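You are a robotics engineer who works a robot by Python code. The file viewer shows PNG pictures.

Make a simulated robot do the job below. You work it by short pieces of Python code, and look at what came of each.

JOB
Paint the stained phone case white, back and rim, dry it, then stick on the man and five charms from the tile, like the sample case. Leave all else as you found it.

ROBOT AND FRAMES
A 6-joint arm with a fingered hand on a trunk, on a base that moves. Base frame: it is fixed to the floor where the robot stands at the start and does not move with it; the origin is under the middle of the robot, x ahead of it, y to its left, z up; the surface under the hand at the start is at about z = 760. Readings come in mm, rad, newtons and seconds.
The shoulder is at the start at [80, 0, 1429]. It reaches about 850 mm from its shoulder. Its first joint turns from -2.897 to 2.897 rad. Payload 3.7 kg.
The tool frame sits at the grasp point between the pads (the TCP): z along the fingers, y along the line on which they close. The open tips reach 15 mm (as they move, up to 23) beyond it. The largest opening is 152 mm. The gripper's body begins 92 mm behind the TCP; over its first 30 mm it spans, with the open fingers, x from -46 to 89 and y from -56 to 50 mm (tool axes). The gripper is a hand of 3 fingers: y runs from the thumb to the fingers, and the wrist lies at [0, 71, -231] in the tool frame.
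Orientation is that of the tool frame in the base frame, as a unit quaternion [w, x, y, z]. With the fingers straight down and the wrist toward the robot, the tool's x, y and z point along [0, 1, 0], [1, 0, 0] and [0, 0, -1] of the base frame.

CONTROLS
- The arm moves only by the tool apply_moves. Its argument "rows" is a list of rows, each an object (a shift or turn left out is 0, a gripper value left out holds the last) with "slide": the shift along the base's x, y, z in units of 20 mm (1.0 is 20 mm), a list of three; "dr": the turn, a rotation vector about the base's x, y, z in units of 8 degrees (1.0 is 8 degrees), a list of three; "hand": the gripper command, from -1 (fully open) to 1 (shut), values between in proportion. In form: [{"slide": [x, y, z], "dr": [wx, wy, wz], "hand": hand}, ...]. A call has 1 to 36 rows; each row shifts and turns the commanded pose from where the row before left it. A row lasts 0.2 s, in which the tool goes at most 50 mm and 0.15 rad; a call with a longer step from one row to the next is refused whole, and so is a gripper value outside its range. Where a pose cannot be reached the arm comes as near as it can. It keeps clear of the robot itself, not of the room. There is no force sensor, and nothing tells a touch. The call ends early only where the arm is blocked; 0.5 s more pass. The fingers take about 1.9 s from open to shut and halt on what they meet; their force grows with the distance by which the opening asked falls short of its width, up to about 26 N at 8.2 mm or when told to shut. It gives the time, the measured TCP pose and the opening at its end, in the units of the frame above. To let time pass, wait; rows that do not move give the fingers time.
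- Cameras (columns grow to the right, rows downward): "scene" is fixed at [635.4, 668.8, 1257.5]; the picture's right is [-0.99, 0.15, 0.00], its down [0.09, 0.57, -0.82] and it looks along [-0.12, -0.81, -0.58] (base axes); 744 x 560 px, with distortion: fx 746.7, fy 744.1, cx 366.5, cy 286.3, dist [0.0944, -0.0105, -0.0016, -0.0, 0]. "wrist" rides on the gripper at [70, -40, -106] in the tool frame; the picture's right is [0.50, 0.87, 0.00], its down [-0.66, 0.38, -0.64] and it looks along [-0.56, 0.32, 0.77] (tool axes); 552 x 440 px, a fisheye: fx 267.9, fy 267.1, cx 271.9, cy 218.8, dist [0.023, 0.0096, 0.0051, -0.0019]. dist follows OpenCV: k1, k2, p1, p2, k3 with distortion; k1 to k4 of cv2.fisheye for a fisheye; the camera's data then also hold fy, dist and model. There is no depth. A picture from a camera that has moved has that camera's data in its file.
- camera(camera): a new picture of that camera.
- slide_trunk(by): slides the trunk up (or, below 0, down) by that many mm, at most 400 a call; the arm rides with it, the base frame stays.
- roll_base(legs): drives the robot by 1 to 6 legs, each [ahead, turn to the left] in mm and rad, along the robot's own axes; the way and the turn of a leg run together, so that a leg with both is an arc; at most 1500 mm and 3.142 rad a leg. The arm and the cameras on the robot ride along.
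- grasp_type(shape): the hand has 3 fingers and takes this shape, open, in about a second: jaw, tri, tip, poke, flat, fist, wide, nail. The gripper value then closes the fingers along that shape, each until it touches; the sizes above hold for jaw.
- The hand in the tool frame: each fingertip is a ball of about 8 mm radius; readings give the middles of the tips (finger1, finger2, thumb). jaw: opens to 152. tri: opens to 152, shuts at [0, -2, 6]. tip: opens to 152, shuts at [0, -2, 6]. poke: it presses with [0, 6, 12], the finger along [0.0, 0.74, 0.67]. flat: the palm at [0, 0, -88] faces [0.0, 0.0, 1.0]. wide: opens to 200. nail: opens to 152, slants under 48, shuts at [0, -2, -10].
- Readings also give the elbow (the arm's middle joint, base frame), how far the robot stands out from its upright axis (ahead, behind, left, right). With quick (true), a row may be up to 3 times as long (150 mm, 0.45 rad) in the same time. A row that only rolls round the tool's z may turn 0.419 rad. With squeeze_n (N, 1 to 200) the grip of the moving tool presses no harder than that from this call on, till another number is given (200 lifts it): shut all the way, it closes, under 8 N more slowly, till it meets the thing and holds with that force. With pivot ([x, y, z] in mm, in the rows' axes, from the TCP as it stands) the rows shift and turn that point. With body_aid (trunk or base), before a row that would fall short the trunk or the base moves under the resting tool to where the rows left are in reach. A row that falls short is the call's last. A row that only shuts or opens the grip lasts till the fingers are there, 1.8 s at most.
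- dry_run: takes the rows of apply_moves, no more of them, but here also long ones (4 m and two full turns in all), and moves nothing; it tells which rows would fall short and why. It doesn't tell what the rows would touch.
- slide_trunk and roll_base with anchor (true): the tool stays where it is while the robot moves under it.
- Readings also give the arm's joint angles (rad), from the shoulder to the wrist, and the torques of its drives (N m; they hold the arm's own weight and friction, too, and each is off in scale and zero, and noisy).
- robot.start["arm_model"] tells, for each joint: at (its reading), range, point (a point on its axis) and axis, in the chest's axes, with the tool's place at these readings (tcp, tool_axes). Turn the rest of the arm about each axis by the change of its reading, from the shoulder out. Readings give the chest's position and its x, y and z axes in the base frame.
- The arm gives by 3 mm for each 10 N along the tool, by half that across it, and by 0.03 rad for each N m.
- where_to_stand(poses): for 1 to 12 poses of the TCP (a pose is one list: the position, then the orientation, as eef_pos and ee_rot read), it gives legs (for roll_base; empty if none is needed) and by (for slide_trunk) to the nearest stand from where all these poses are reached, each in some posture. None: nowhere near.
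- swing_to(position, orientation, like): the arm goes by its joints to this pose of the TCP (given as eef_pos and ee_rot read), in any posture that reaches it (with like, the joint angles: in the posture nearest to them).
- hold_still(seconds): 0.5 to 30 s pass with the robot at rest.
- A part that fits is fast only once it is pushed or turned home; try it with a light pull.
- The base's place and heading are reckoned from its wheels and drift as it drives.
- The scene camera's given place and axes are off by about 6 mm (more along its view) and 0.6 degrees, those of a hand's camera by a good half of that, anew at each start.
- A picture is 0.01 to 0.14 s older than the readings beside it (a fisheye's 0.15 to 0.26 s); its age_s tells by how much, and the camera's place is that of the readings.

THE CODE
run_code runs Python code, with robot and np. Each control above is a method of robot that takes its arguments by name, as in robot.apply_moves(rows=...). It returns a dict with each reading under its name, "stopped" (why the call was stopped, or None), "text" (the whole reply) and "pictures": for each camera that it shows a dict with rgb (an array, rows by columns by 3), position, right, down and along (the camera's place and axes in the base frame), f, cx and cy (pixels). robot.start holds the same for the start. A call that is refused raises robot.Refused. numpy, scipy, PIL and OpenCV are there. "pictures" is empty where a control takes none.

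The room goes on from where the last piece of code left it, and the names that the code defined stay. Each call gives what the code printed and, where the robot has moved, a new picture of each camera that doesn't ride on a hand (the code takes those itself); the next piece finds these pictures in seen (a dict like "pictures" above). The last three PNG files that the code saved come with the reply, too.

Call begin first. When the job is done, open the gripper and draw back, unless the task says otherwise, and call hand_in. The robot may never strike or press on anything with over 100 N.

Request:
begin()

```text
The code runs in /workdir/runs/start0.
t: 0.0
eef_pos: [472.5, -162.2, 865.1]
ee_rot: [0.001, 0.707, 0.707, 0.0]
finger_gap: 151.9
shape: jaw
fingertips: [[73.4, 41.8, 6.4], [-73.4, 42.0, 5.6], [0.2, -83.6, 5.9]]
joint angles: [0.339, 0.686, 0.0, 0.667, -0.237, -2.011, -0.367]
joint torques: [0.58, 14.27, 0.41, 4.2, -0.25, -0.51, 0.04]
elbow: [309.2, -80.0, 1189.2]
trunk travel left (down, up): [-789.0, 51.0]
robot x, y, heading: [-0.4, 1.8, 0.001]
stands out: [602.0, 268.0, 304.0, 304.0]
chest position: [-0.4, -0.3, 1428.6]
chest axes: [[1.0, 0.0, 0.0], [0.0, 1.0, 0.0001], [0.0, -0.0001, 1.0]]
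at 0 s; pictures: scene
```

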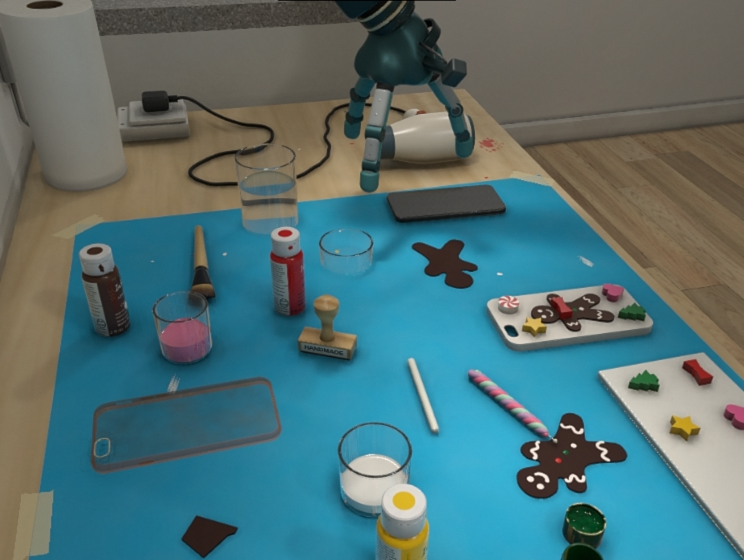

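```python
from PIL import Image
import json
print(robot.start.keys())
print(robot.start['text'])
print(robot.start['arm_model'])
r=robot.camera(camera='wrist')
print(r.keys())
p=r['pictures']['wrist']
print({k:v for k,v in p.items() if k!='rgb'})
Image.fromarray(p['rgb']).resize((1104,880),Image.LANCZOS).save('w.png')
s=robot.start['pictures']['scene']
print({k:v for k,v in s.items() if k!='rgb'})
Image.fromarray(s['rgb']).resize((1488,1120),Image.LANCZOS).save('s.png')
```

```text
dict_keys(['stopped', 'text', 't', 'eef_pos', 'ee_rot', 'finger_gap', 'shape', 'fingertips', 'joint angles', 'joint torques', 'elbow', 'trunk travel left (down, up)', 'robot x, y, heading', 'stands out', 'chest position', 'chest axes', 'pictures', 'arm_model'])
t: 0.0
eef_pos: [472.5, -162.2, 865.1]
ee_rot: [0.001, 0.707, 0.707, 0.0]
finger_gap: 151.9
shape: jaw
fingertips: [[73.4, 41.8, 6.4], [-73.4, 42.0, 5.6], [0.2, -83.6, 5.9]]
joint angles: [0.339, 0.686, 0.0, 0.667, -0.237, -2.011, -0.367]
joint torques: [0.58, 14.27, 0.41, 4.2, -0.25, -0.51, 0.04]
elbow: [309.2, -80.0, 1189.2]
trunk travel left (down, up): [-789.0, 51.0]
robot x, y, heading: [-0.4, 1.8, 0.001]
stands out: [602.0, 268.0, 304.0, 304.0]
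chest position: [-0.4, -0.3, 1428.6]
chest axes: [[1.0, 0.0, 0.0], [0.0, 1.0, 0.0001], [0.0, -0.0001, 1.0]]
{'at': [0.3379, 0.68557, 0.0, 0.66602, -0.23771, -2.0101, -0.36565], 'range': [[-2.86234, 2.86234], [-1.15192, 2.16421], [0.0, 0.0], [0.03491, 2.56563], [-2.86234, 2.86234], [-2.00713, 0.95993], [-3.00197, 3.00197]], 'point': [[79.9, 0.1, 98.3], [80.0, 0.1, 0.1], [141.1, -21.4, -79.2], [309.4, -80.6, -241.9], [379.3, -105.2, -294.4], [543.2, -162.8, -333.1], [498.2, -162.8, -386.7]], 'axis': [[0.0, -0.0001, -1.0], [-0.3316, -0.9434, 0.0], [0.0, 0.0, 0.0], [-0.3316, -0.9434, 0.0], [0.9208, -0.3237, -0.2175], [-0.2739, -0.9339, 0.2299], [-0.6428, 0.0, -0.7661]], 'slides': [False, False, False, False, False, False, False], 'tcp': [472.5, -162.8, -563.6], 'tool_axes': [[0.0, 1.0, 0.0], [1.0, 0.0, 0.0], [0.0, 0.0, -1.0]]}
dict_keys(['stopped', 'text', 'taken', 'pictures'])
{'position': array([431.8, -91. , 971.7]), 'right': array([8.659e-01, 5.001e-01, 8.000e-04]), 'down': array([ 0.382 , -0.6623,  0.6445]), 'along': array([ 0.3229, -0.5578, -0.7646]), 'f': 267.9, 'cx': 271.9, 'cy': 218.8, 'fy': 267.1, 'dist': array([ 0.023 ,  0.0096,  0.0051, -0.0019]), 'model': 'fisheye', 'age_s': 0.229}
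{'position': array([ 635.4,  668.8, 1257.5]), 'right': array([-0.9885,  0.1512,  0.    ]), 'down': array([ 0.0873,  0.5704, -0.8167]), 'along': array([-0.1235, -0.8073, -0.577 ]), 'f': 746.7, 'cx': 366.5, 'cy': 286.3, 'fy': 744.1, 'dist': array([ 0.0944, -0.0105, -0.0016, -0.    ,  0.    ]), 'model': 'radial', 'age_s': 0.084}
at 0 s; pictures: w.png, s.png
```

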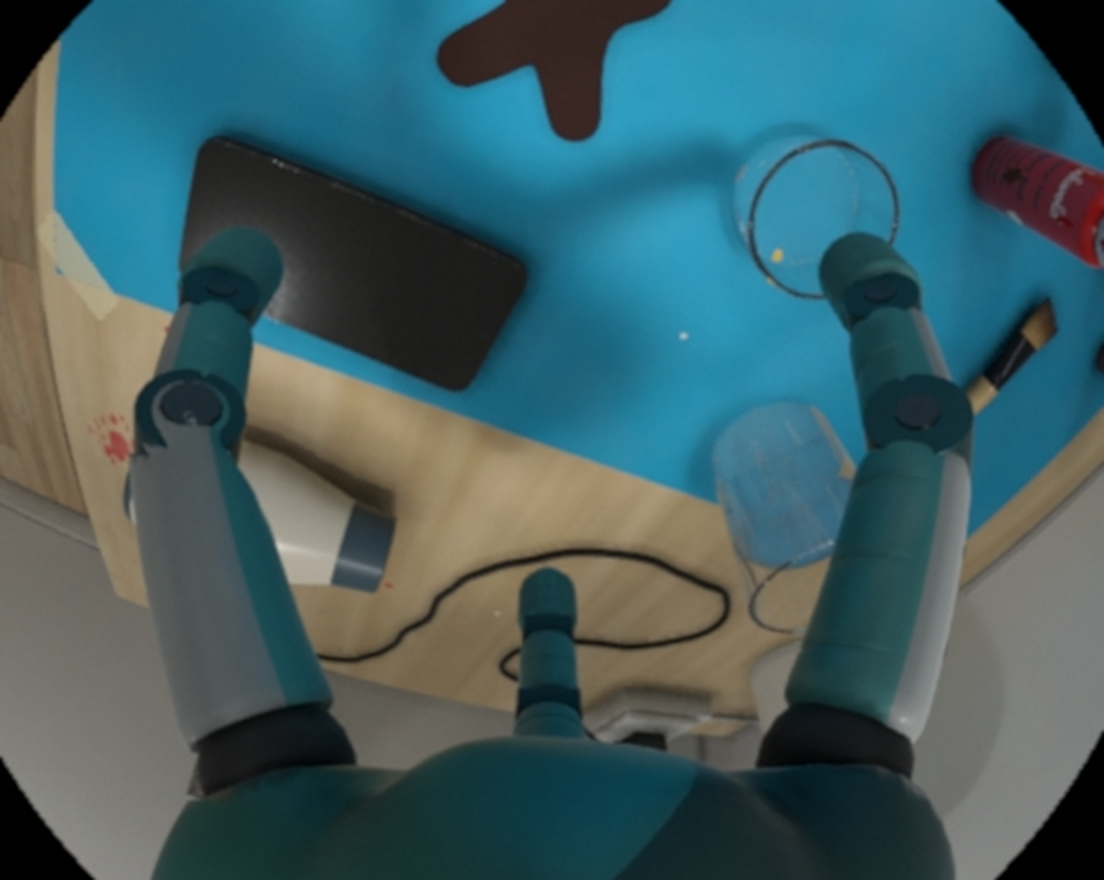

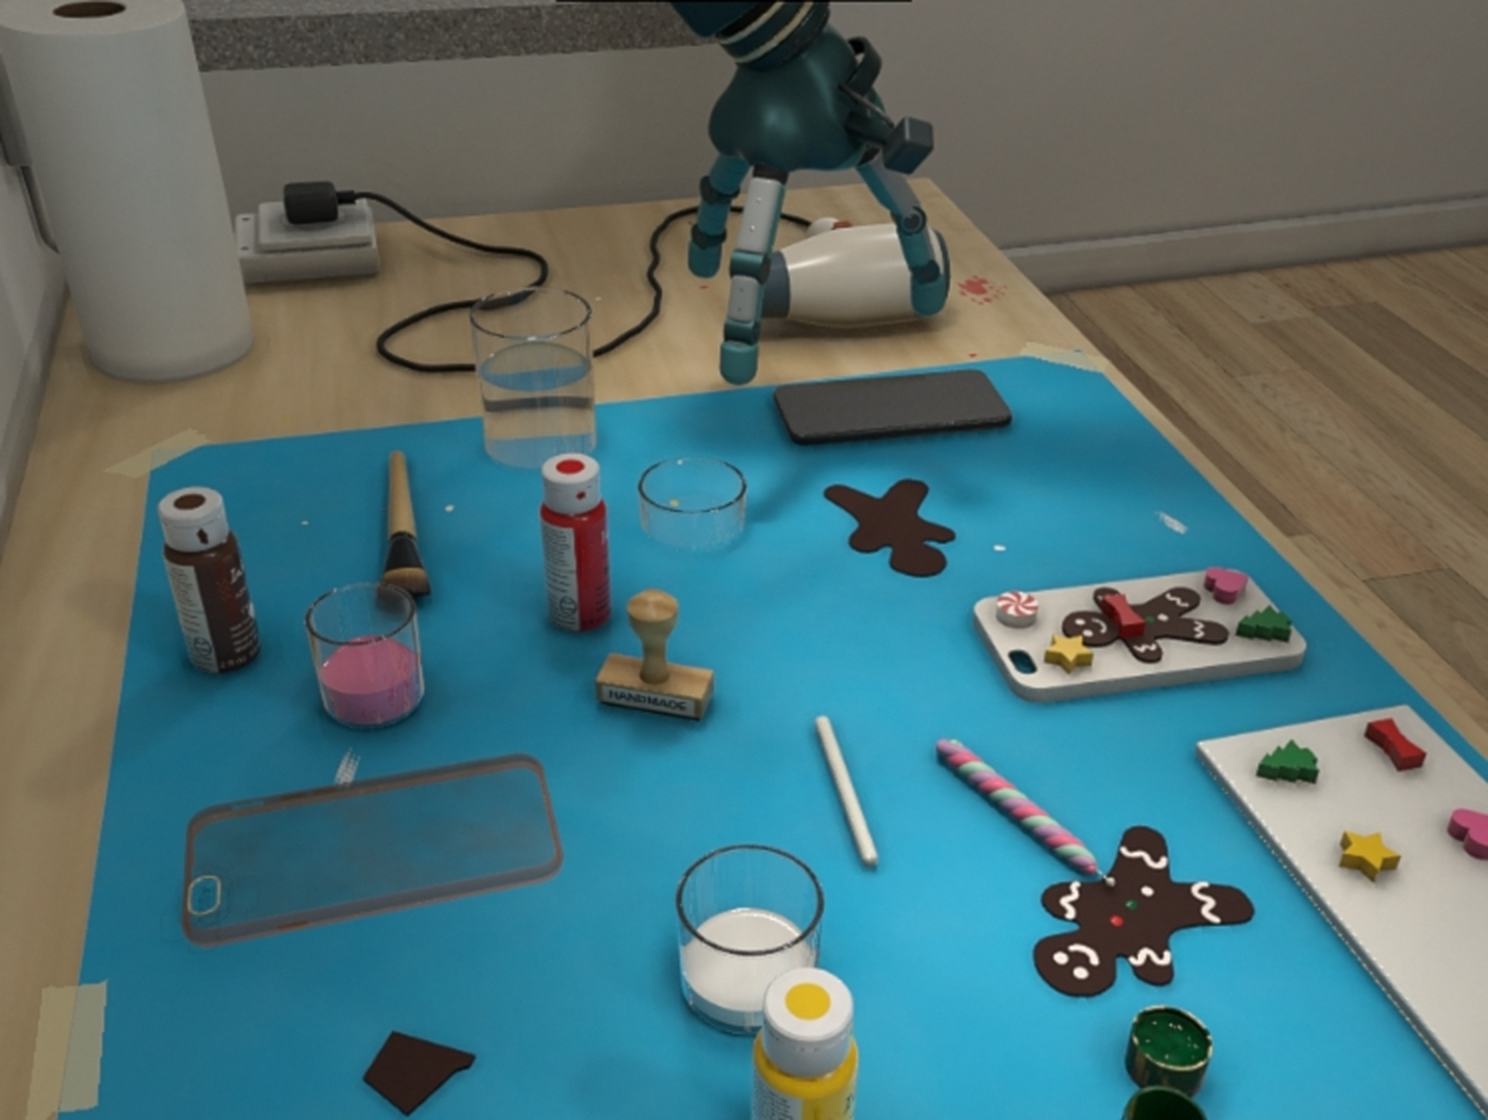

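```python
import cv2, time
from scipy.spatial.transform import Rotation as Rot
from PIL import ImageDraw
def Kof(p): return np.array([[p['f'],0,p['cx']],[0,p.get('fy',p['f']),p['cy']],[0,0,1.]])
def Rof(p): return np.stack([p['right'],p['down'],p['along']],1)  # cam->base
def proj(p,P):
    P=np.asarray(P,float); sh=P.shape[:-1]
    c=(P.reshape(-1,3)-p['position'])@Rof(p)
    d=p['dist']
    if p['model']=='fisheye':
        r=np.hypot(c[:,0],c[:,1]); th=np.arctan2(r,c[:,2])
        td=th*(1+d[0]*th**2+d[1]*th**4+d[2]*th**6+d[3]*th**8)
        s=td/np.maximum(r,1e-9); x=c[:,0]*s; y=c[:,1]*s
        bad=th>1.45
    else:
        a=c[:,0]/c[:,2]; b=c[:,1]/c[:,2]; r2=a*a+b*b
        k=1+d[0]*r2+d[1]*r2**2+d[4]*r2**3
        x=a*k+2*d[2]*a*b+d[3]*(r2+2*a*a); y=b*k+d[2]*(r2+2*b*b)+2*d[3]*a*b
        bad=(c[:,2]<=0)|(r2>1.5)
    uv=np.stack([x*p['f']+p['cx'],y*p['fy']+p['cy']],1); uv[bad]=-1e4
    return uv.reshape(sh+(2,))
def ray(p,u,v):
    pt=np.array([[[u,v]]],float)
    if p['model']=='fisheye':
        x=(u-p['cx'])/p['f']; y=(v-p['cy'])/p['fy']; td=np.hypot(x,y); th=td; d=p['dist']
        for i in range(20): th=td/(1+d[0]*th**2+d[1]*th**4+d[2]*th**6+d[3]*th**8)
        s=np.sin(th)/max(td,1e-9); c=np.array([x*s,y*s,np.cos(th)])
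    else:
        n=cv2.undistortPoints(pt,Kof(p),p['dist'])[0,0]; c=np.array([n[0],n[1],1.]); c/=np.linalg.norm(c)
    return Rof(p)@c
def unproj(p,u,v,z):
    d=ray(p,u,v); return p['position']+d*(z-p['position'][2])/d[2]
def tri(obs):
    A=np.zeros((3,3)); b=np.zeros(3)
    for p,u,v in obs:
        d=ray(p,u,v); M=np.eye(3)-np.outer(d,d); A+=M; b+=M@p['position']
    X=np.linalg.solve(A,b)
    return X,[np.round(proj(p,X)-[u,v],1) for p,u,v in obs]
def ortho(p,x0,x1,y0,y1,z=760,s=2,grid=50,name=None):
    # picture: up=+x, left=+y
    xs=x1-(np.arange(int((x1-x0)*s))+.5)/s; ys=y1-(np.arange(int((y1-y0)*s))+.5)/s
    X,Y=np.meshgrid(xs,ys,indexing='ij')
    uv=proj(p,np.stack([X,Y,np.full_like(X,z)],-1)).astype(np.float32)
    im=cv2.remap(p['rgb'],uv[...,0],uv[...,1],cv2.INTER_CUBIC)
    if grid:
        I=Image.fromarray(im); D=ImageDraw.Draw(I,'RGBA')
        for x in np.arange(np.ceil(x0/grid)*grid,x1+1e-6,grid):
            D.line([(0,(x1-x)*s),(I.width,(x1-x)*s)],fill=(255,255,0,70)); D.text((2,(x1-x)*s),'%d'%x,fill=(255,255,0,255))
        for y in np.arange(np.ceil(y0/grid)*grid,y1+1e-6,grid):
            D.line([((y1-y)*s,0),((y1-y)*s,I.height)],fill=(255,255,0,70)); D.text(((y1-y)*s+2,2),'%d'%y,fill=(255,255,0,255))
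        im=np.array(I)
    if name: Image.fromarray(im).save(name)
    return im
def show(p,name,k=2,box=None):
    I=Image.fromarray(p['rgb'])
    if box: I=I.crop(box)
    I.resize((int(I.width*k),int(I.height*k)),Image.LANCZOS).save(name)
S0=robot.start['pictures']['scene']; W0=p
ortho(S0,200,950,-600,450,s=1.3,name='o.png');
```

```text
at 0 s; pictures: o.png
```

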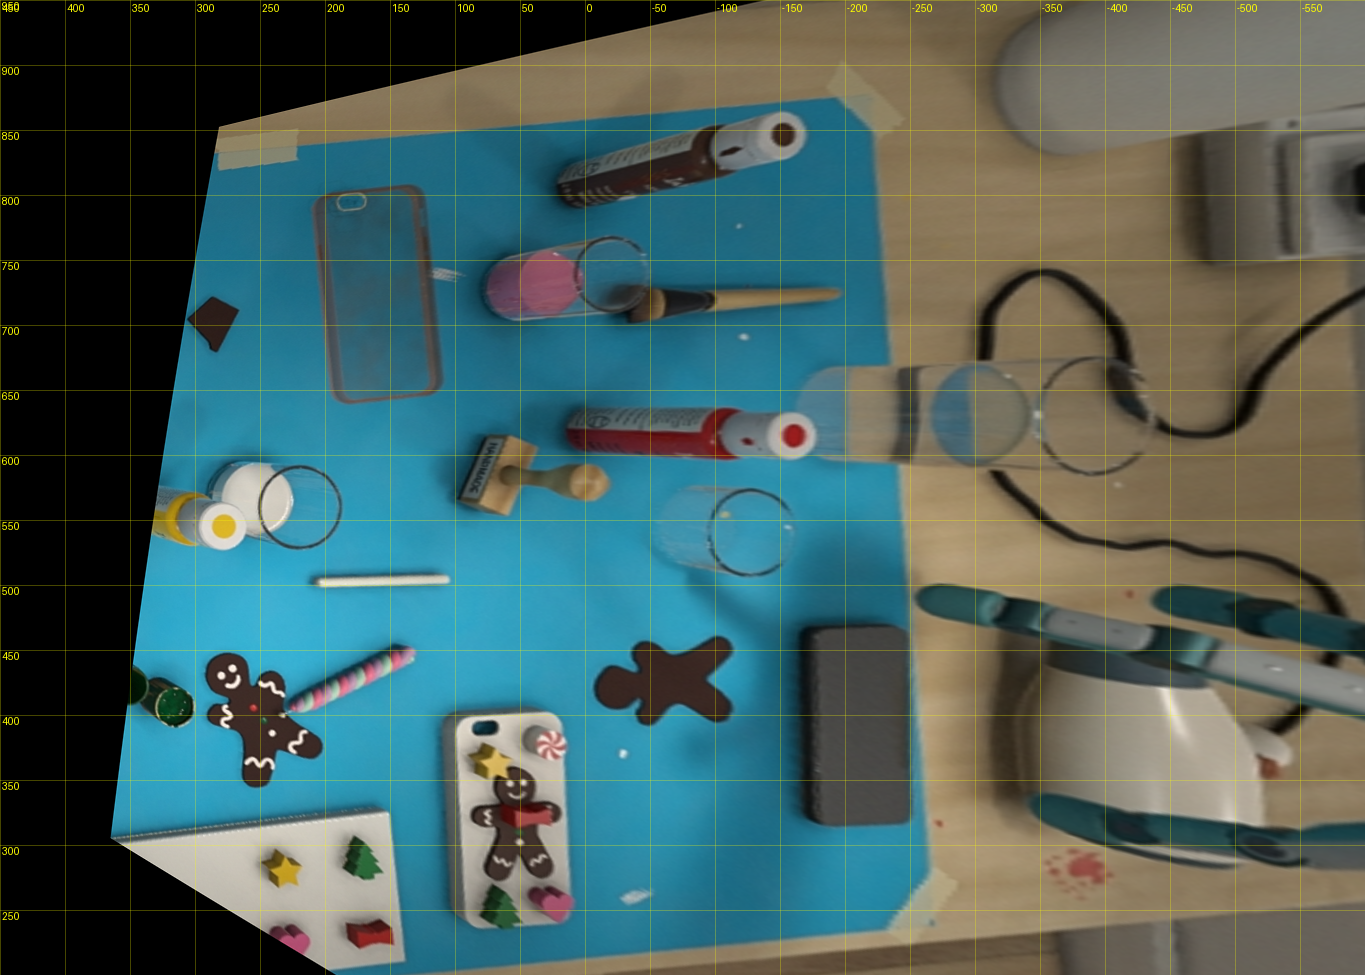

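```python
def q2R(q): return Rot.from_quat([q[1],q[2],q[3],q[0]]).as_matrix()
def R2q(R):
    q=Rot.from_matrix(R).as_quat(); return [float(q[3]),float(q[0]),float(q[1]),float(q[2])]
ST=dict(robot.start)
def upd(r):
    for k,v in r.items():
        if k not in('pictures',): ST[k]=v
    if r.get('stopped'): print('STOPPED:',r['stopped'])
    return r
def cur(): return np.array(ST['eef_pos'],float), q2R(ST['ee_rot'])
R0=np.array([[0,1,0],[1,0,0],[0,0,-1.]])
def rz(d): return Rot.from_euler('z',d,degrees=True).as_matrix()
def rx(d): return Rot.from_euler('x',d,degrees=True).as_matrix()
def ry(d): return Rot.from_euler('y',d,degrees=True).as_matrix()
def mkrows(p0,Ra,p1,Rb,step=30,astep=7,hand=None):
    dp=np.asarray(p1,float)-p0; rv=Rot.from_matrix(Rb@Ra.T).as_rotvec(degrees=True)
    n=int(max(1,np.ceil(np.linalg.norm(dp)/step),np.ceil(np.linalg.norm(rv)/astep)))
    row={'slide':(dp/n/20).tolist(),'dr':(rv/n/8).tolist()}
    if hand is not None: row['hand']=hand
    return [dict(row) for i in range(n)]
# kinematic model
AM=robot.start['arm_model']
A_at=np.array(AM['at']);A_rg=np.array(AM['range']);A_pt=np.array(AM['point']);A_ax=np.array(AM['axis']);A_tcp=np.array(AM['tcp']);A_R=np.array(AM['tool_axes']).T
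def fk(q,allpts=False):
    R=np.eye(3);t=np.zeros(3);pts=[]
    for i in range(7):
        pts.append(R@A_pt[i]+t)
        if i==2: continue
        Ri=Rot.from_rotvec(A_ax[i]/np.linalg.norm(A_ax[i])*(q[i]-A_at[i])).as_matrix()
        ti=A_pt[i]-Ri@A_pt[i]
        t=R@ti+t;R=R@Ri
    if allpts: return R@A_tcp+t,R@A_R,np.array(pts)
    return R@A_tcp+t,R@A_R
from scipy.optimize import least_squares
IDX=[0,1,3,4,5,6]
def chest():
    return np.array(ST['chest position'],float),np.array(ST['chest axes'],float).T
def ik(P,R,q0=None,ch=None):
    c,Rc=ch if ch is not None else chest()
    Pl=Rc.T@(np.asarray(P,float)-c);Rl=Rc.T@R
    q0=np.array(ST['joint angles'] if q0 is None else q0,float)
    def f(x):
        q=np.zeros(7);q[IDX]=x;p,r=fk(q)
        return np.r_[p-Pl,200*Rot.from_matrix(r@Rl.T).as_rotvec()]
    lo,hi=A_rg[IDX,0],A_rg[IDX,1]
    s=least_squares(f,np.clip(q0[IDX],lo+1e-3,hi-1e-3),bounds=(lo,hi),max_nfev=60)
    q=np.zeros(7);q[IDX]=s.x
    return q,np.linalg.norm(s.fun)
np.set_printoptions(precision=2,suppress=True,linewidth=160)
p0,Ra=cur()
print(ik(p0,Ra))
for yaw in [0,45,90,135,180,-135,-90,-45]:
    for P in [(470,-160,960),(400,100,960),(400,300,960),(600,200,960),(720,160,800),(720,-110,780),(280,230,780)]:
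        q,e=ik(P,rz(yaw)@R0)
        print(yaw,P,q,round(e,1))
```

```text
(array([ 0.34,  0.69,  0.  ,  0.66, -0.24, -2.01, -0.36]), np.float64(0.5189365030845873))
0 (470, -160, 960) [ 0.33  1.11  0.    0.03 -0.22 -1.96 -0.33] 39.1
0 (400, 100, 960) [-0.26  1.02  0.    0.03  0.17 -2.01  0.27] 89.2
0 (400, 300, 960) [-0.65  0.98  0.    0.33  0.44 -2.01  0.71] 37.9
0 (600, 200, 960) [-0.33  1.1   0.    0.24  0.22 -1.84  0.33] 39.2
0 (720, 160, 800) [-0.23  0.9   0.    0.24  0.15 -1.31  0.17] 155.0
0 (720, -110, 780) [ 0.16  0.87  0.    0.24 -0.1  -1.29 -0.12] 157.3
0 (280, 230, 780) [-0.7   0.22  0.    1.13  0.45 -1.88  0.72] 0.0
45 (470, -160, 960) [ 0.26  0.47  0.    1.36 -0.7  -2.01 -1.36] 31.7
45 (400, 100, 960) [-0.38  1.02  0.    0.03 -0.27 -2.01 -0.42] 90.2
45 (400, 300, 960) [-0.76  1.12  0.    0.03 -0.02 -1.96 -0.03] 26.6
45 (600, 200, 960) [-0.41  1.09  0.    0.24 -0.25 -1.84 -0.37] 38.4
45 (720, 160, 800) [-0.28  0.89  0.    0.24 -0.32 -1.27 -0.38] 151.5
45 (720, -110, 780) [ 0.11  0.85  0.    0.24 -0.54 -1.14 -0.64] 144.9
45 (280, 230, 780) [-0.84  0.29  0.    1.02  0.04 -2.01  0.06] 0.0
90 (470, -160, 960) [ 0.22  0.34  0.    1.64 -0.69 -1.75 -2.  ] 0.0
90 (400, 100, 960) [-0.46  0.13  0.    1.86 -0.73 -2.01 -1.51] 45.0
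90 (400, 300, 960) [-0.86  0.95  0.    0.39 -0.48 -2.01 -0.78] 39.1
90 (600, 200, 960) [-0.48  1.08  0.    0.24 -0.61 -1.6  -1.02] 17.0
90 (720, 160, 800) [-0.32  0.87  0.    0.24 -0.71 -1.03 -0.88] 132.0
90 (720, -110, 780) [ 0.09  0.82  0.    0.24 -0.87 -0.82 -1.1 ] 121.3
90 (280, 230, 780) [-0.98  0.24  0.    1.1  -0.39 -1.92 -0.61] 0.0
135 (470, -160, 960) [ 0.31  0.22  0.    1.82 -0.3  -1.41 -2.72] 0.0
135 (400, 100, 960) [-0.51  0.09  0.    2.   -0.69 -1.8  -2.11] 0.0
135 (400, 300, 960) [-0.91  0.46  0.    1.44 -0.74 -1.9  -1.69] 0.0
135 (600, 200, 960) [-0.49  0.8   0.    0.8  -0.67 -1.41 -1.82] 0.0
135 (720, 160, 800) [-0.31  0.84  0.    0.24 -0.96 -0.65 -1.36] 106.5
135 (720, -110, 780) [ 0.12  0.79  0.    0.24 -1.02 -0.4  -1.63] 99.1
135 (280, 230, 780) [-1.08  0.09  0.    1.3  -0.66 -1.62 -1.23] 0.0
180 (470, -160, 960) [ 0.22  0.14  0.    1.86 -0.19 -1.26 -3.  ] 91.5
180 (400, 100, 960) [-0.38 -0.03  0.    2.13 -0.24 -1.45 -2.81] 0.0
180 (400, 300, 960) [-0.88  0.31  0.    1.69 -0.52 -1.51 -2.36] 0.0
180 (600, 200, 960) [-0.42  0.63  0.    1.14 -0.29 -1.13 -2.69] 0.0
180 (720, 160, 800) [-0.27  0.82  0.    0.24 -0.7  -0.22 -2.25] 89.7
180 (720, -110, 780) [ 0.14  0.8   0.    0.19 -0.24 -0.08 -3.  ] 95.7
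180 (280, 230, 780) [-1.06 -0.07  0.    1.49 -0.67 -1.13 -1.88] 0.0
-135 (470, -160, 960) [ 0.58  1.08  0.    0.03  0.74 -1.42  1.56] 92.5
-135 (400, 100, 960) [-0.18 -0.01  0.    2.12  0.37 -1.51  2.63] 0.0
-135 (400, 300, 960) [-0.71  0.24  0.    1.78  0.11 -1.32  3.  ] 17.0
-135 (600, 200, 960) [-0.31  0.63  0.    1.13  0.33 -1.15  2.63] 0.0
-135 (720, 160, 800) [-0.2   0.82  0.    0.24  0.95 -0.38  1.77] 94.0
-135 (720, -110, 780) [ 0.23  0.8   0.    0.24  1.   -0.59  1.38] 107.5
-135 (280, 230, 780) [-0.77 -0.16  0.    1.57  0.15 -0.7   3.  ] 18.8
-90 (470, -160, 960) [ 0.52  0.47  0.    1.36  0.7  -2.01  1.37] 30.8
-90 (400, 100, 960) [-0.09  0.12  0.    1.96  0.74 -1.9   1.98] 0.0
-90 (400, 300, 960) [-0.62  0.32  0.    1.67  0.55 -1.54  2.3 ] 0.0
-90 (600, 200, 960) [-0.24  0.82  0.    0.76  0.68 -1.42  1.77] 0.0
-90 (720, 160, 800) [-0.17  0.85  0.    0.24  0.88 -0.81  1.18] 115.9
-90 (720, -110, 780) [ 0.24  0.83  0.    0.24  0.74 -0.98  0.91] 132.2
-90 (280, 230, 780) [-0.67 -0.09  0.    1.51  0.63 -1.03  2.02] 0.0
-45 (470, -160, 960) [ 0.44  1.11  0.    0.03  0.23 -1.96  0.34] 39.3
-45 (400, 100, 960) [-0.13  1.02  0.    0.03  0.55 -1.92  0.87] 103.9
-45 (400, 300, 960) [-0.59  0.48  0.    1.42  0.74 -1.94  1.64] 0.0
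-45 (600, 200, 960) [-0.26  1.08  0.    0.24  0.59 -1.62  0.98] 18.9
-45 (720, 160, 800) [-0.18  0.88  0.    0.24  0.57 -1.14  0.7 ] 140.7
-45 (720, -110, 780) [ 0.21  0.86  0.    0.24  0.36 -1.23  0.42] 152.2
-45 (280, 230, 780) [-0.62  0.06  0.    1.33  0.69 -1.54  1.34] 0.0
at 0 s; pictures: none, as the robot has not moved
```

```python
def path_rows(wps,step=30,astep=7,hand=None,start=None):
    p,R=start if start is not None else cur()
    rows=[];poses=[]
    for w in wps:
        P=np.asarray(w[0],float);Rb=w[1] if w[1] is not None else R
        st=w[2] if len(w)>2 else step
        rr=mkrows(p,R,P,Rb,st,astep,hand)
        for r in rr:
            p=p+np.array(r['slide'])*20;R=Rot.from_rotvec(np.array(r['dr'])*8,degrees=True).as_matrix()@R
            poses.append((p.copy(),R.copy()))
        rows+=rr
    return rows,poses
def check(poses,verbose=False,q0=None,ch=None):
    q=np.array(ST['joint angles']) if q0 is None else q0;worst=0
    for p,R in poses:
        q,e=ik(p,R,q,ch);worst=max(worst,e)
        if verbose: print(p,q,round(e,1))
    return worst,q
def go(wps,step=30,astep=7,hand=None,force=False,quiet=False,**kw):
    rows,poses=path_rows(wps,step,astep,hand)
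    e,q=check(poses)
    if e>3 and not force:
        check(poses,True); raise Exception('unreachable %.1f'%e)
    for i in range(0,len(rows),36):
        r=upd(robot.apply_moves(rows=rows[i:i+36],**kw))
        if r['stopped']: break
    p,R=cur()
    if not quiet: print('t',ST['t'],'at',p,'err',p-poses[-1][0],'aerr',Rot.from_matrix(R@poses[-1][1].T).as_rotvec(degrees=True),'gap',ST['finger_gap'],'q',np.array(ST['joint angles']))
    return r
PICS={}
def snap(name=None,cam='wrist',k=2,save=True):
    p=robot.camera(camera=cam)['pictures'][cam]
    p=dict(p);p['tcp']=cur()
    if name:
        PICS[name]=p
        if save: show(p,name+'.png',k)
    return p
r=go([((470,-160,900),rz(45)@R0),((470,-160,950),rz(90)@R0),((470,-100,960),rz(135)@R0)])
print(r['text']); print(r['pictures'].keys())
a=snap('a1')
```

```text
[ 472.14 -161.89  870.09] [ 0.32  0.68  0.    0.69 -0.3  -2.01 -0.47] 3.2
[ 471.79 -161.57  875.07] [ 0.31  0.66  0.    0.74 -0.37 -2.01 -0.59] 5.4
[ 471.43 -161.26  880.06] [ 0.29  0.63  0.    0.81 -0.43 -2.01 -0.71] 6.6
[ 471.07 -160.94  885.04] [ 0.28  0.59  0.    0.91 -0.5  -2.01 -0.83] 6.3
[ 470.71 -160.63  890.03] [ 0.27  0.55  0.    1.01 -0.55 -2.01 -0.96] 3.9
[ 470.36 -160.31  895.01] [ 0.25  0.51  0.    1.11 -0.6  -2.01 -1.08] 0.0
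[ 470. -160.  900.] [ 0.24  0.49  0.    1.17 -0.64 -1.98 -1.19] 0.0
[ 470.   -160.    907.14] [ 0.24  0.46  0.    1.24 -0.68 -1.95 -1.31] 0.0
[ 470.   -160.    914.29] [ 0.23  0.44  0.    1.31 -0.7  -1.92 -1.43] 0.0
[ 470.   -160.    921.43] [ 0.22  0.41  0.    1.38 -0.72 -1.88 -1.54] 0.0
[ 470.   -160.    928.57] [ 0.22  0.39  0.    1.44 -0.72 -1.84 -1.65] 0.0
[ 470.   -160.    935.71] [ 0.22  0.37  0.    1.5  -0.72 -1.8  -1.76] 0.0
[ 470.   -160.    942.86] [ 0.22  0.35  0.    1.56 -0.71 -1.76 -1.87] 0.0
[ 470. -160.  950.] [ 0.22  0.33  0.    1.61 -0.69 -1.72 -1.98] 0.0
[ 470.   -151.43  951.43] [ 0.21  0.31  0.    1.66 -0.66 -1.68 -2.06] 0.0
[ 470.   -142.86  952.86] [ 0.19  0.28  0.    1.7  -0.63 -1.64 -2.15] 0.0
[ 470.   -134.29  954.29] [ 0.18  0.26  0.    1.74 -0.59 -1.6  -2.23] 0.0
[ 470.   -125.71  955.71] [ 0.17  0.24  0.    1.78 -0.55 -1.56 -2.32] 0.0
[ 470.   -117.14  957.14] [ 0.16  0.22  0.    1.82 -0.5  -1.53 -2.4 ] 0.0
[ 470.   -108.57  958.57] [ 0.15  0.2   0.    1.85 -0.45 -1.5  -2.49] 0.0
[ 470. -100.  960.] [ 0.15  0.18  0.    1.87 -0.4  -1.47 -2.58] 0.0
Traceback (most recent call last):
  File "code4", line 39, in <module>
    r=go([((470,-160,900),rz(45)@R0),((470,-160,950),rz(90)@R0),((470,-100,960),rz(135)@R0)])
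  File "code4", line 24, in go
    check(poses,True); raise Exception('unreachable %.1f'%e)
                       ^^^^^^^^^^^^^^^^^^^^^^^^^^^^^^^^^^^^^
Exception: unreachable 6.6
at 0 s; pictures: none, as the robot has not moved
```

```python
r=go([((475,-160,870),rz(45)@R0),((470,-160,950),rz(90)@R0),((470,-100,960),rz(135)@R0)])
print(r['text']); print(r['pictures'].keys())
a=snap('a1')
```

```text
t 4.7 at [ 470.5 -100.2  959.7] err [ 0.5 -0.2 -0.3] aerr [-0.15  0.06  0.18] gap 151.9 q [ 0.15  0.18  0.    1.87 -0.4  -1.47 -2.59]
t: 4.7
eef_pos: [470.5, -100.2, 959.7]
ee_rot: [-0.001, -0.384, 0.923, -0.001]
finger_gap: 151.9
shape: jaw
fingertips: [[73.4, 41.8, 6.4], [-73.4, 42.0, 5.6], [0.2, -83.6, 5.9]]
joint angles: [0.147, 0.183, 0.0, 1.871, -0.396, -1.47, -2.587]
joint torques: [-0.49, 8.28, 0.38, 5.36, -0.34, 0.67, 0.07]
elbow: [174.3, -12.9, 1099.0]
joints allow a turn about the tool's z of: [1.047, -0.349]
trunk travel left (down, up): [-789.0, 51.0]
robot x, y, heading: [-0.4, 1.8, 0.001]
stands out: [543.0, 268.0, 304.0, 304.0]
chest position: [-0.5, -0.1, 1428.6]
chest axes: [[1.0, 0.0, 0.0001], [0.0, 1.0, 0.0], [-0.0001, 0.0, 1.0]]
dict_keys([])
at 5 s; pictures: scene, a1.png
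```

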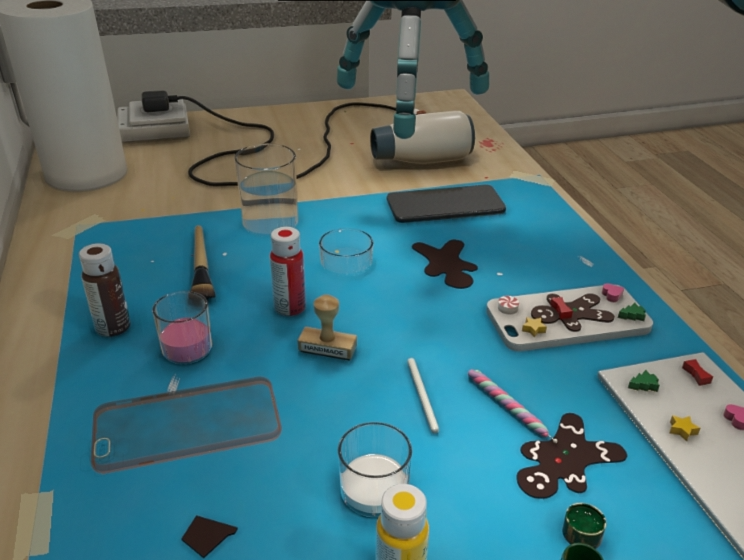

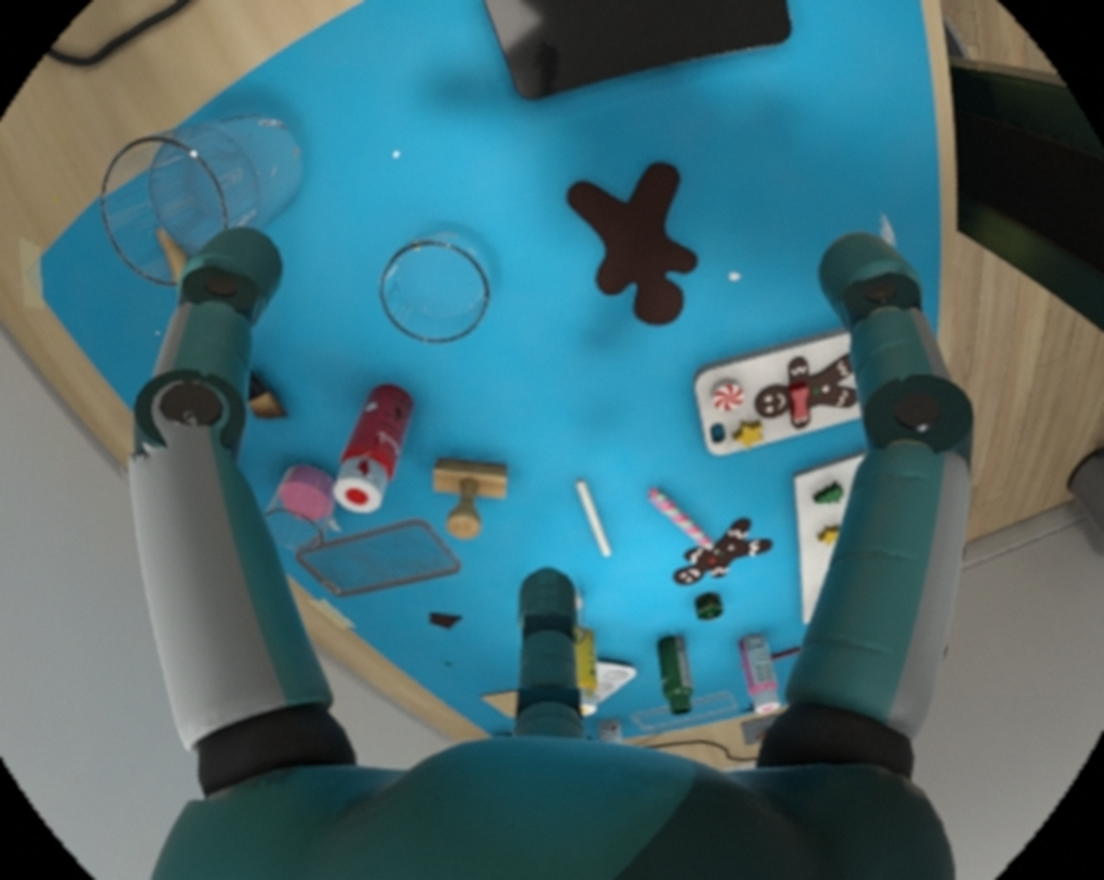

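```python
r=go([((430,200,960),rz(150)@R0)])
a=snap('a2')
r=go([((400,400,960),rz(170)@R0)])
a=snap('a3')
ortho(PICS['a3'],150,900,150,850,s=1.5,name='o.png');
```

```text
t 7.5 at [427.9 200.4 959. ] err [-2.1  0.4 -1. ] aerr [-0.31  0.08  0.  ] gap 151.9 q [-0.69  0.26  0.    1.76 -0.66 -1.7  -2.13]
t 9.5 at [400.5 396.7 959.3] err [ 0.5 -3.3 -0.7] aerr [ 0.07 -0.09 -0.07] gap 151.9 q [-1.02  0.58  0.    1.23 -0.64 -1.52 -2.01]
at 10 s; pictures: scene, a2.png, a3.png, o.png
```

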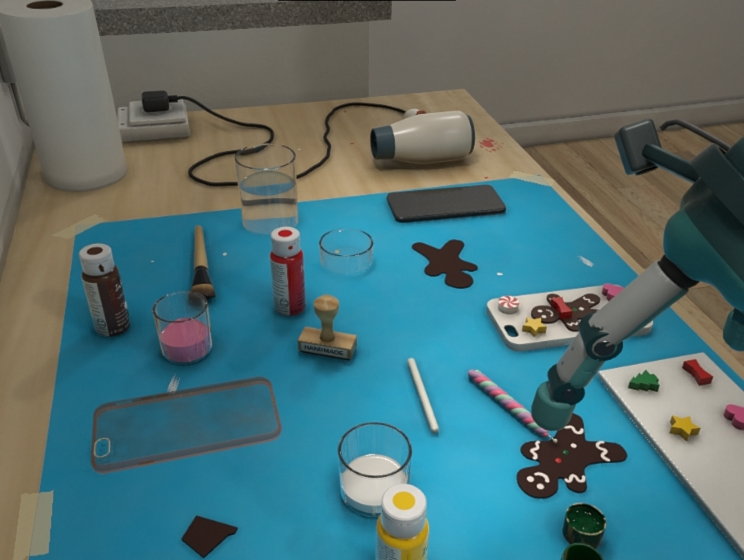

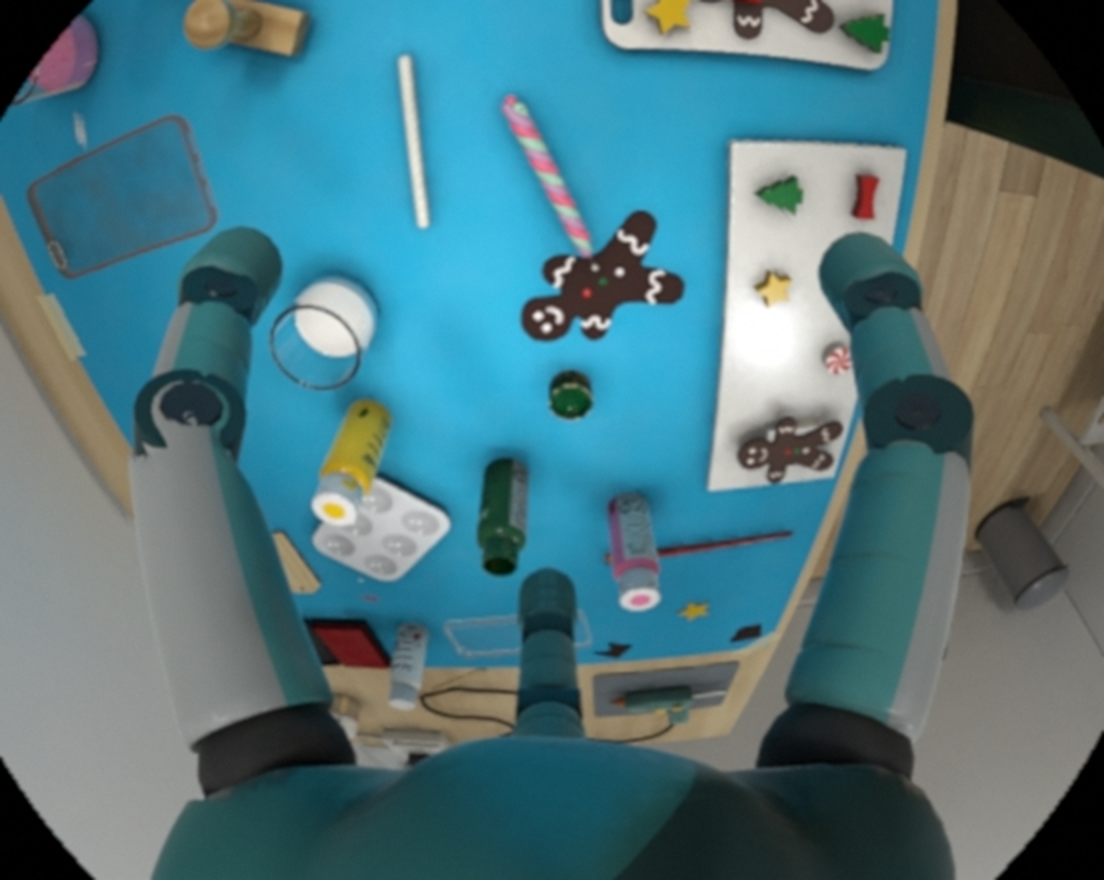

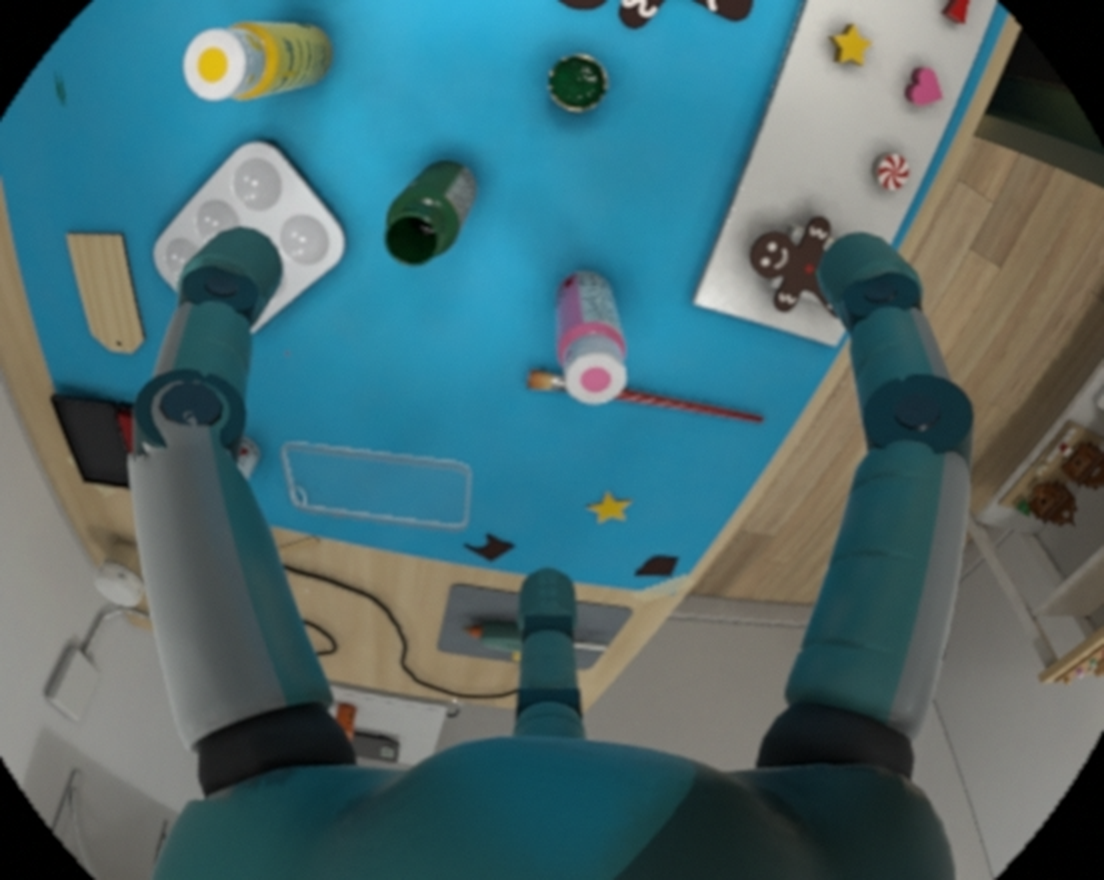

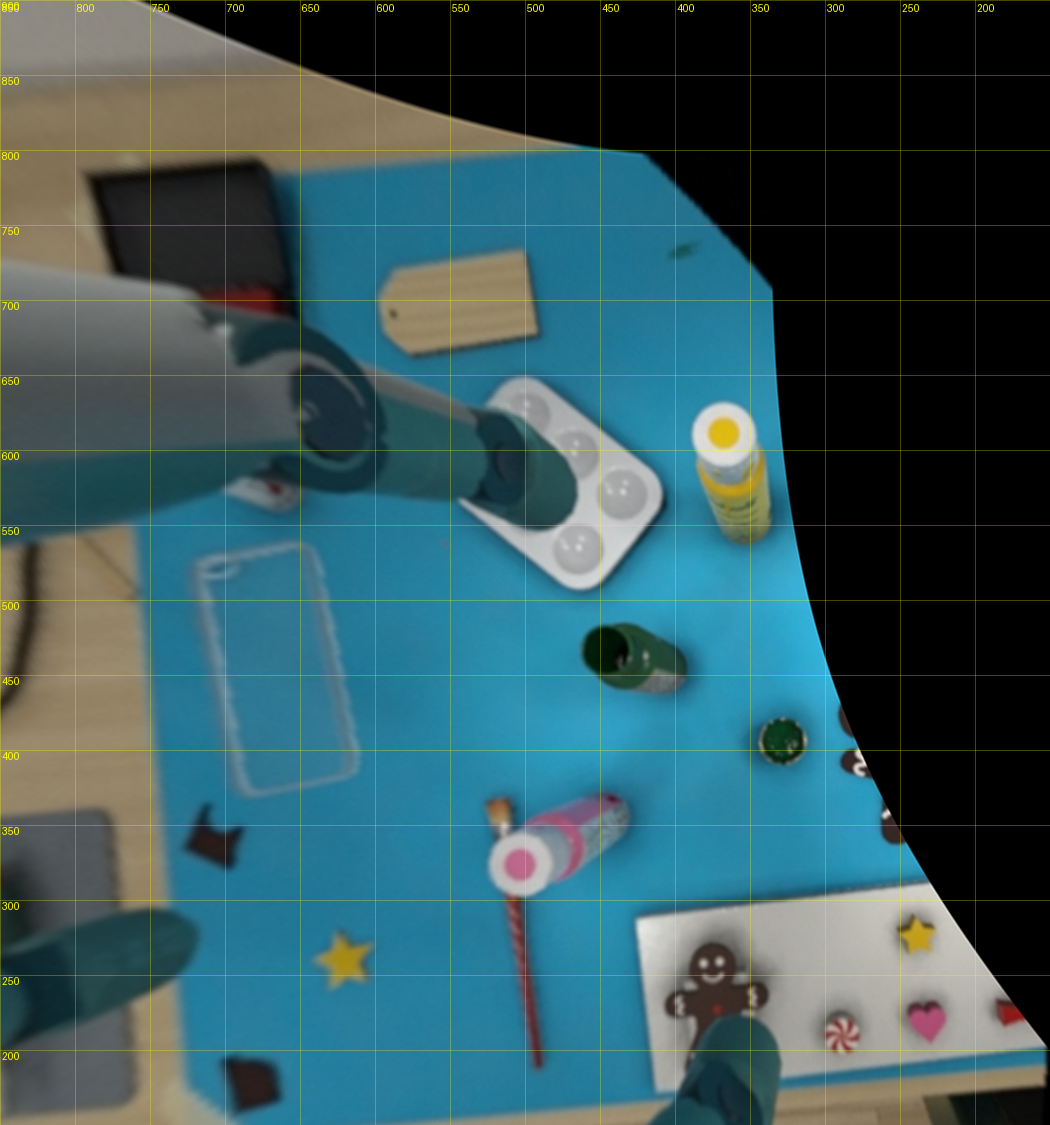

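```python
r=upd(robot.slide_trunk(by=-120,anchor=True)); print(r['text'])
c=chest()
for P,R in [((400,560,960),rx(20)@rz(170)@R0),((380,650,960),rx(30)@rz(190)@R0),((400,620,930),rx(30)@rz(190)@R0),((480,600,950),rx(30)@rz(170)@R0)]:
    print(P,ik(P,R))
```

```text
t: 11.8
eef_pos: [400.8, 398.5, 962.3]
ee_rot: [0.002, -0.642, 0.767, 0.002]
finger_gap: 151.9
shape: jaw
fingertips: [[73.4, 41.8, 6.4], [-73.4, 42.0, 5.6], [0.2, -83.6, 5.9]]
joint angles: [-1.021, 0.693, 0.0, 1.487, -0.663, -1.817, -2.231]
joint torques: [0.66, 14.28, 0.51, 4.1, -0.39, 0.57, 0.08]
elbow: [205.7, 210.1, 1072.6]
trunk travel left (down, up): [-669.0, 171.0]
robot x, y, heading: [-0.4, 1.8, 0.001]
stands out: [494.0, 268.0, 488.0, 304.0]
chest position: [0.4, 0.7, 1312.0]
chest axes: [[1.0, 0.0, 0.0], [0.0, 1.0, -0.0002], [0.0, 0.0002, 1.0]]
(400, 560, 960) (array([-1.1 ,  0.92,  0.  ,  0.97, -0.52, -1.4 , -1.78]), np.float64(1.7324471079894512e-13))
(380, 650, 960) (array([-1.16,  1.01,  0.  ,  0.67, -0.52, -0.9 , -1.8 ]), np.float64(4.072632651709688e-13))
(400, 620, 930) (array([-1.1 ,  0.9 ,  0.  ,  0.79, -0.47, -0.88, -1.87]), np.float64(2.1881700973945426e-12))
(480, 600, 950) (array([-0.98,  1.21,  0.  ,  0.24, -0.53, -0.81, -1.55]), np.float64(5.861160478045633))
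at 12 s; pictures: scene
```

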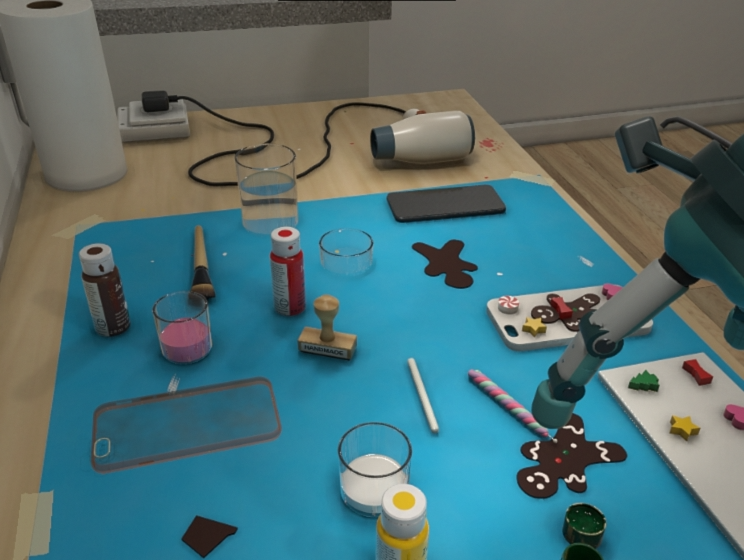

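```python
r=go([((400,600,950),rx(25)@rz(150)@R0)])
a=snap('a4')
ortho(PICS['a4'],100,900,450,1150,s=1.5,name='o.png');
```

```text
t 14.1 at [399.3 599.8 946.7] err [-0.7 -0.2 -3.3] aerr [ 0.11 -0.05  0.  ] gap 151.9 q [-1.12  1.25  0.    0.21 -0.55 -1.2  -1.23]
at 14 s; pictures: scene, a4.png, o.png
```

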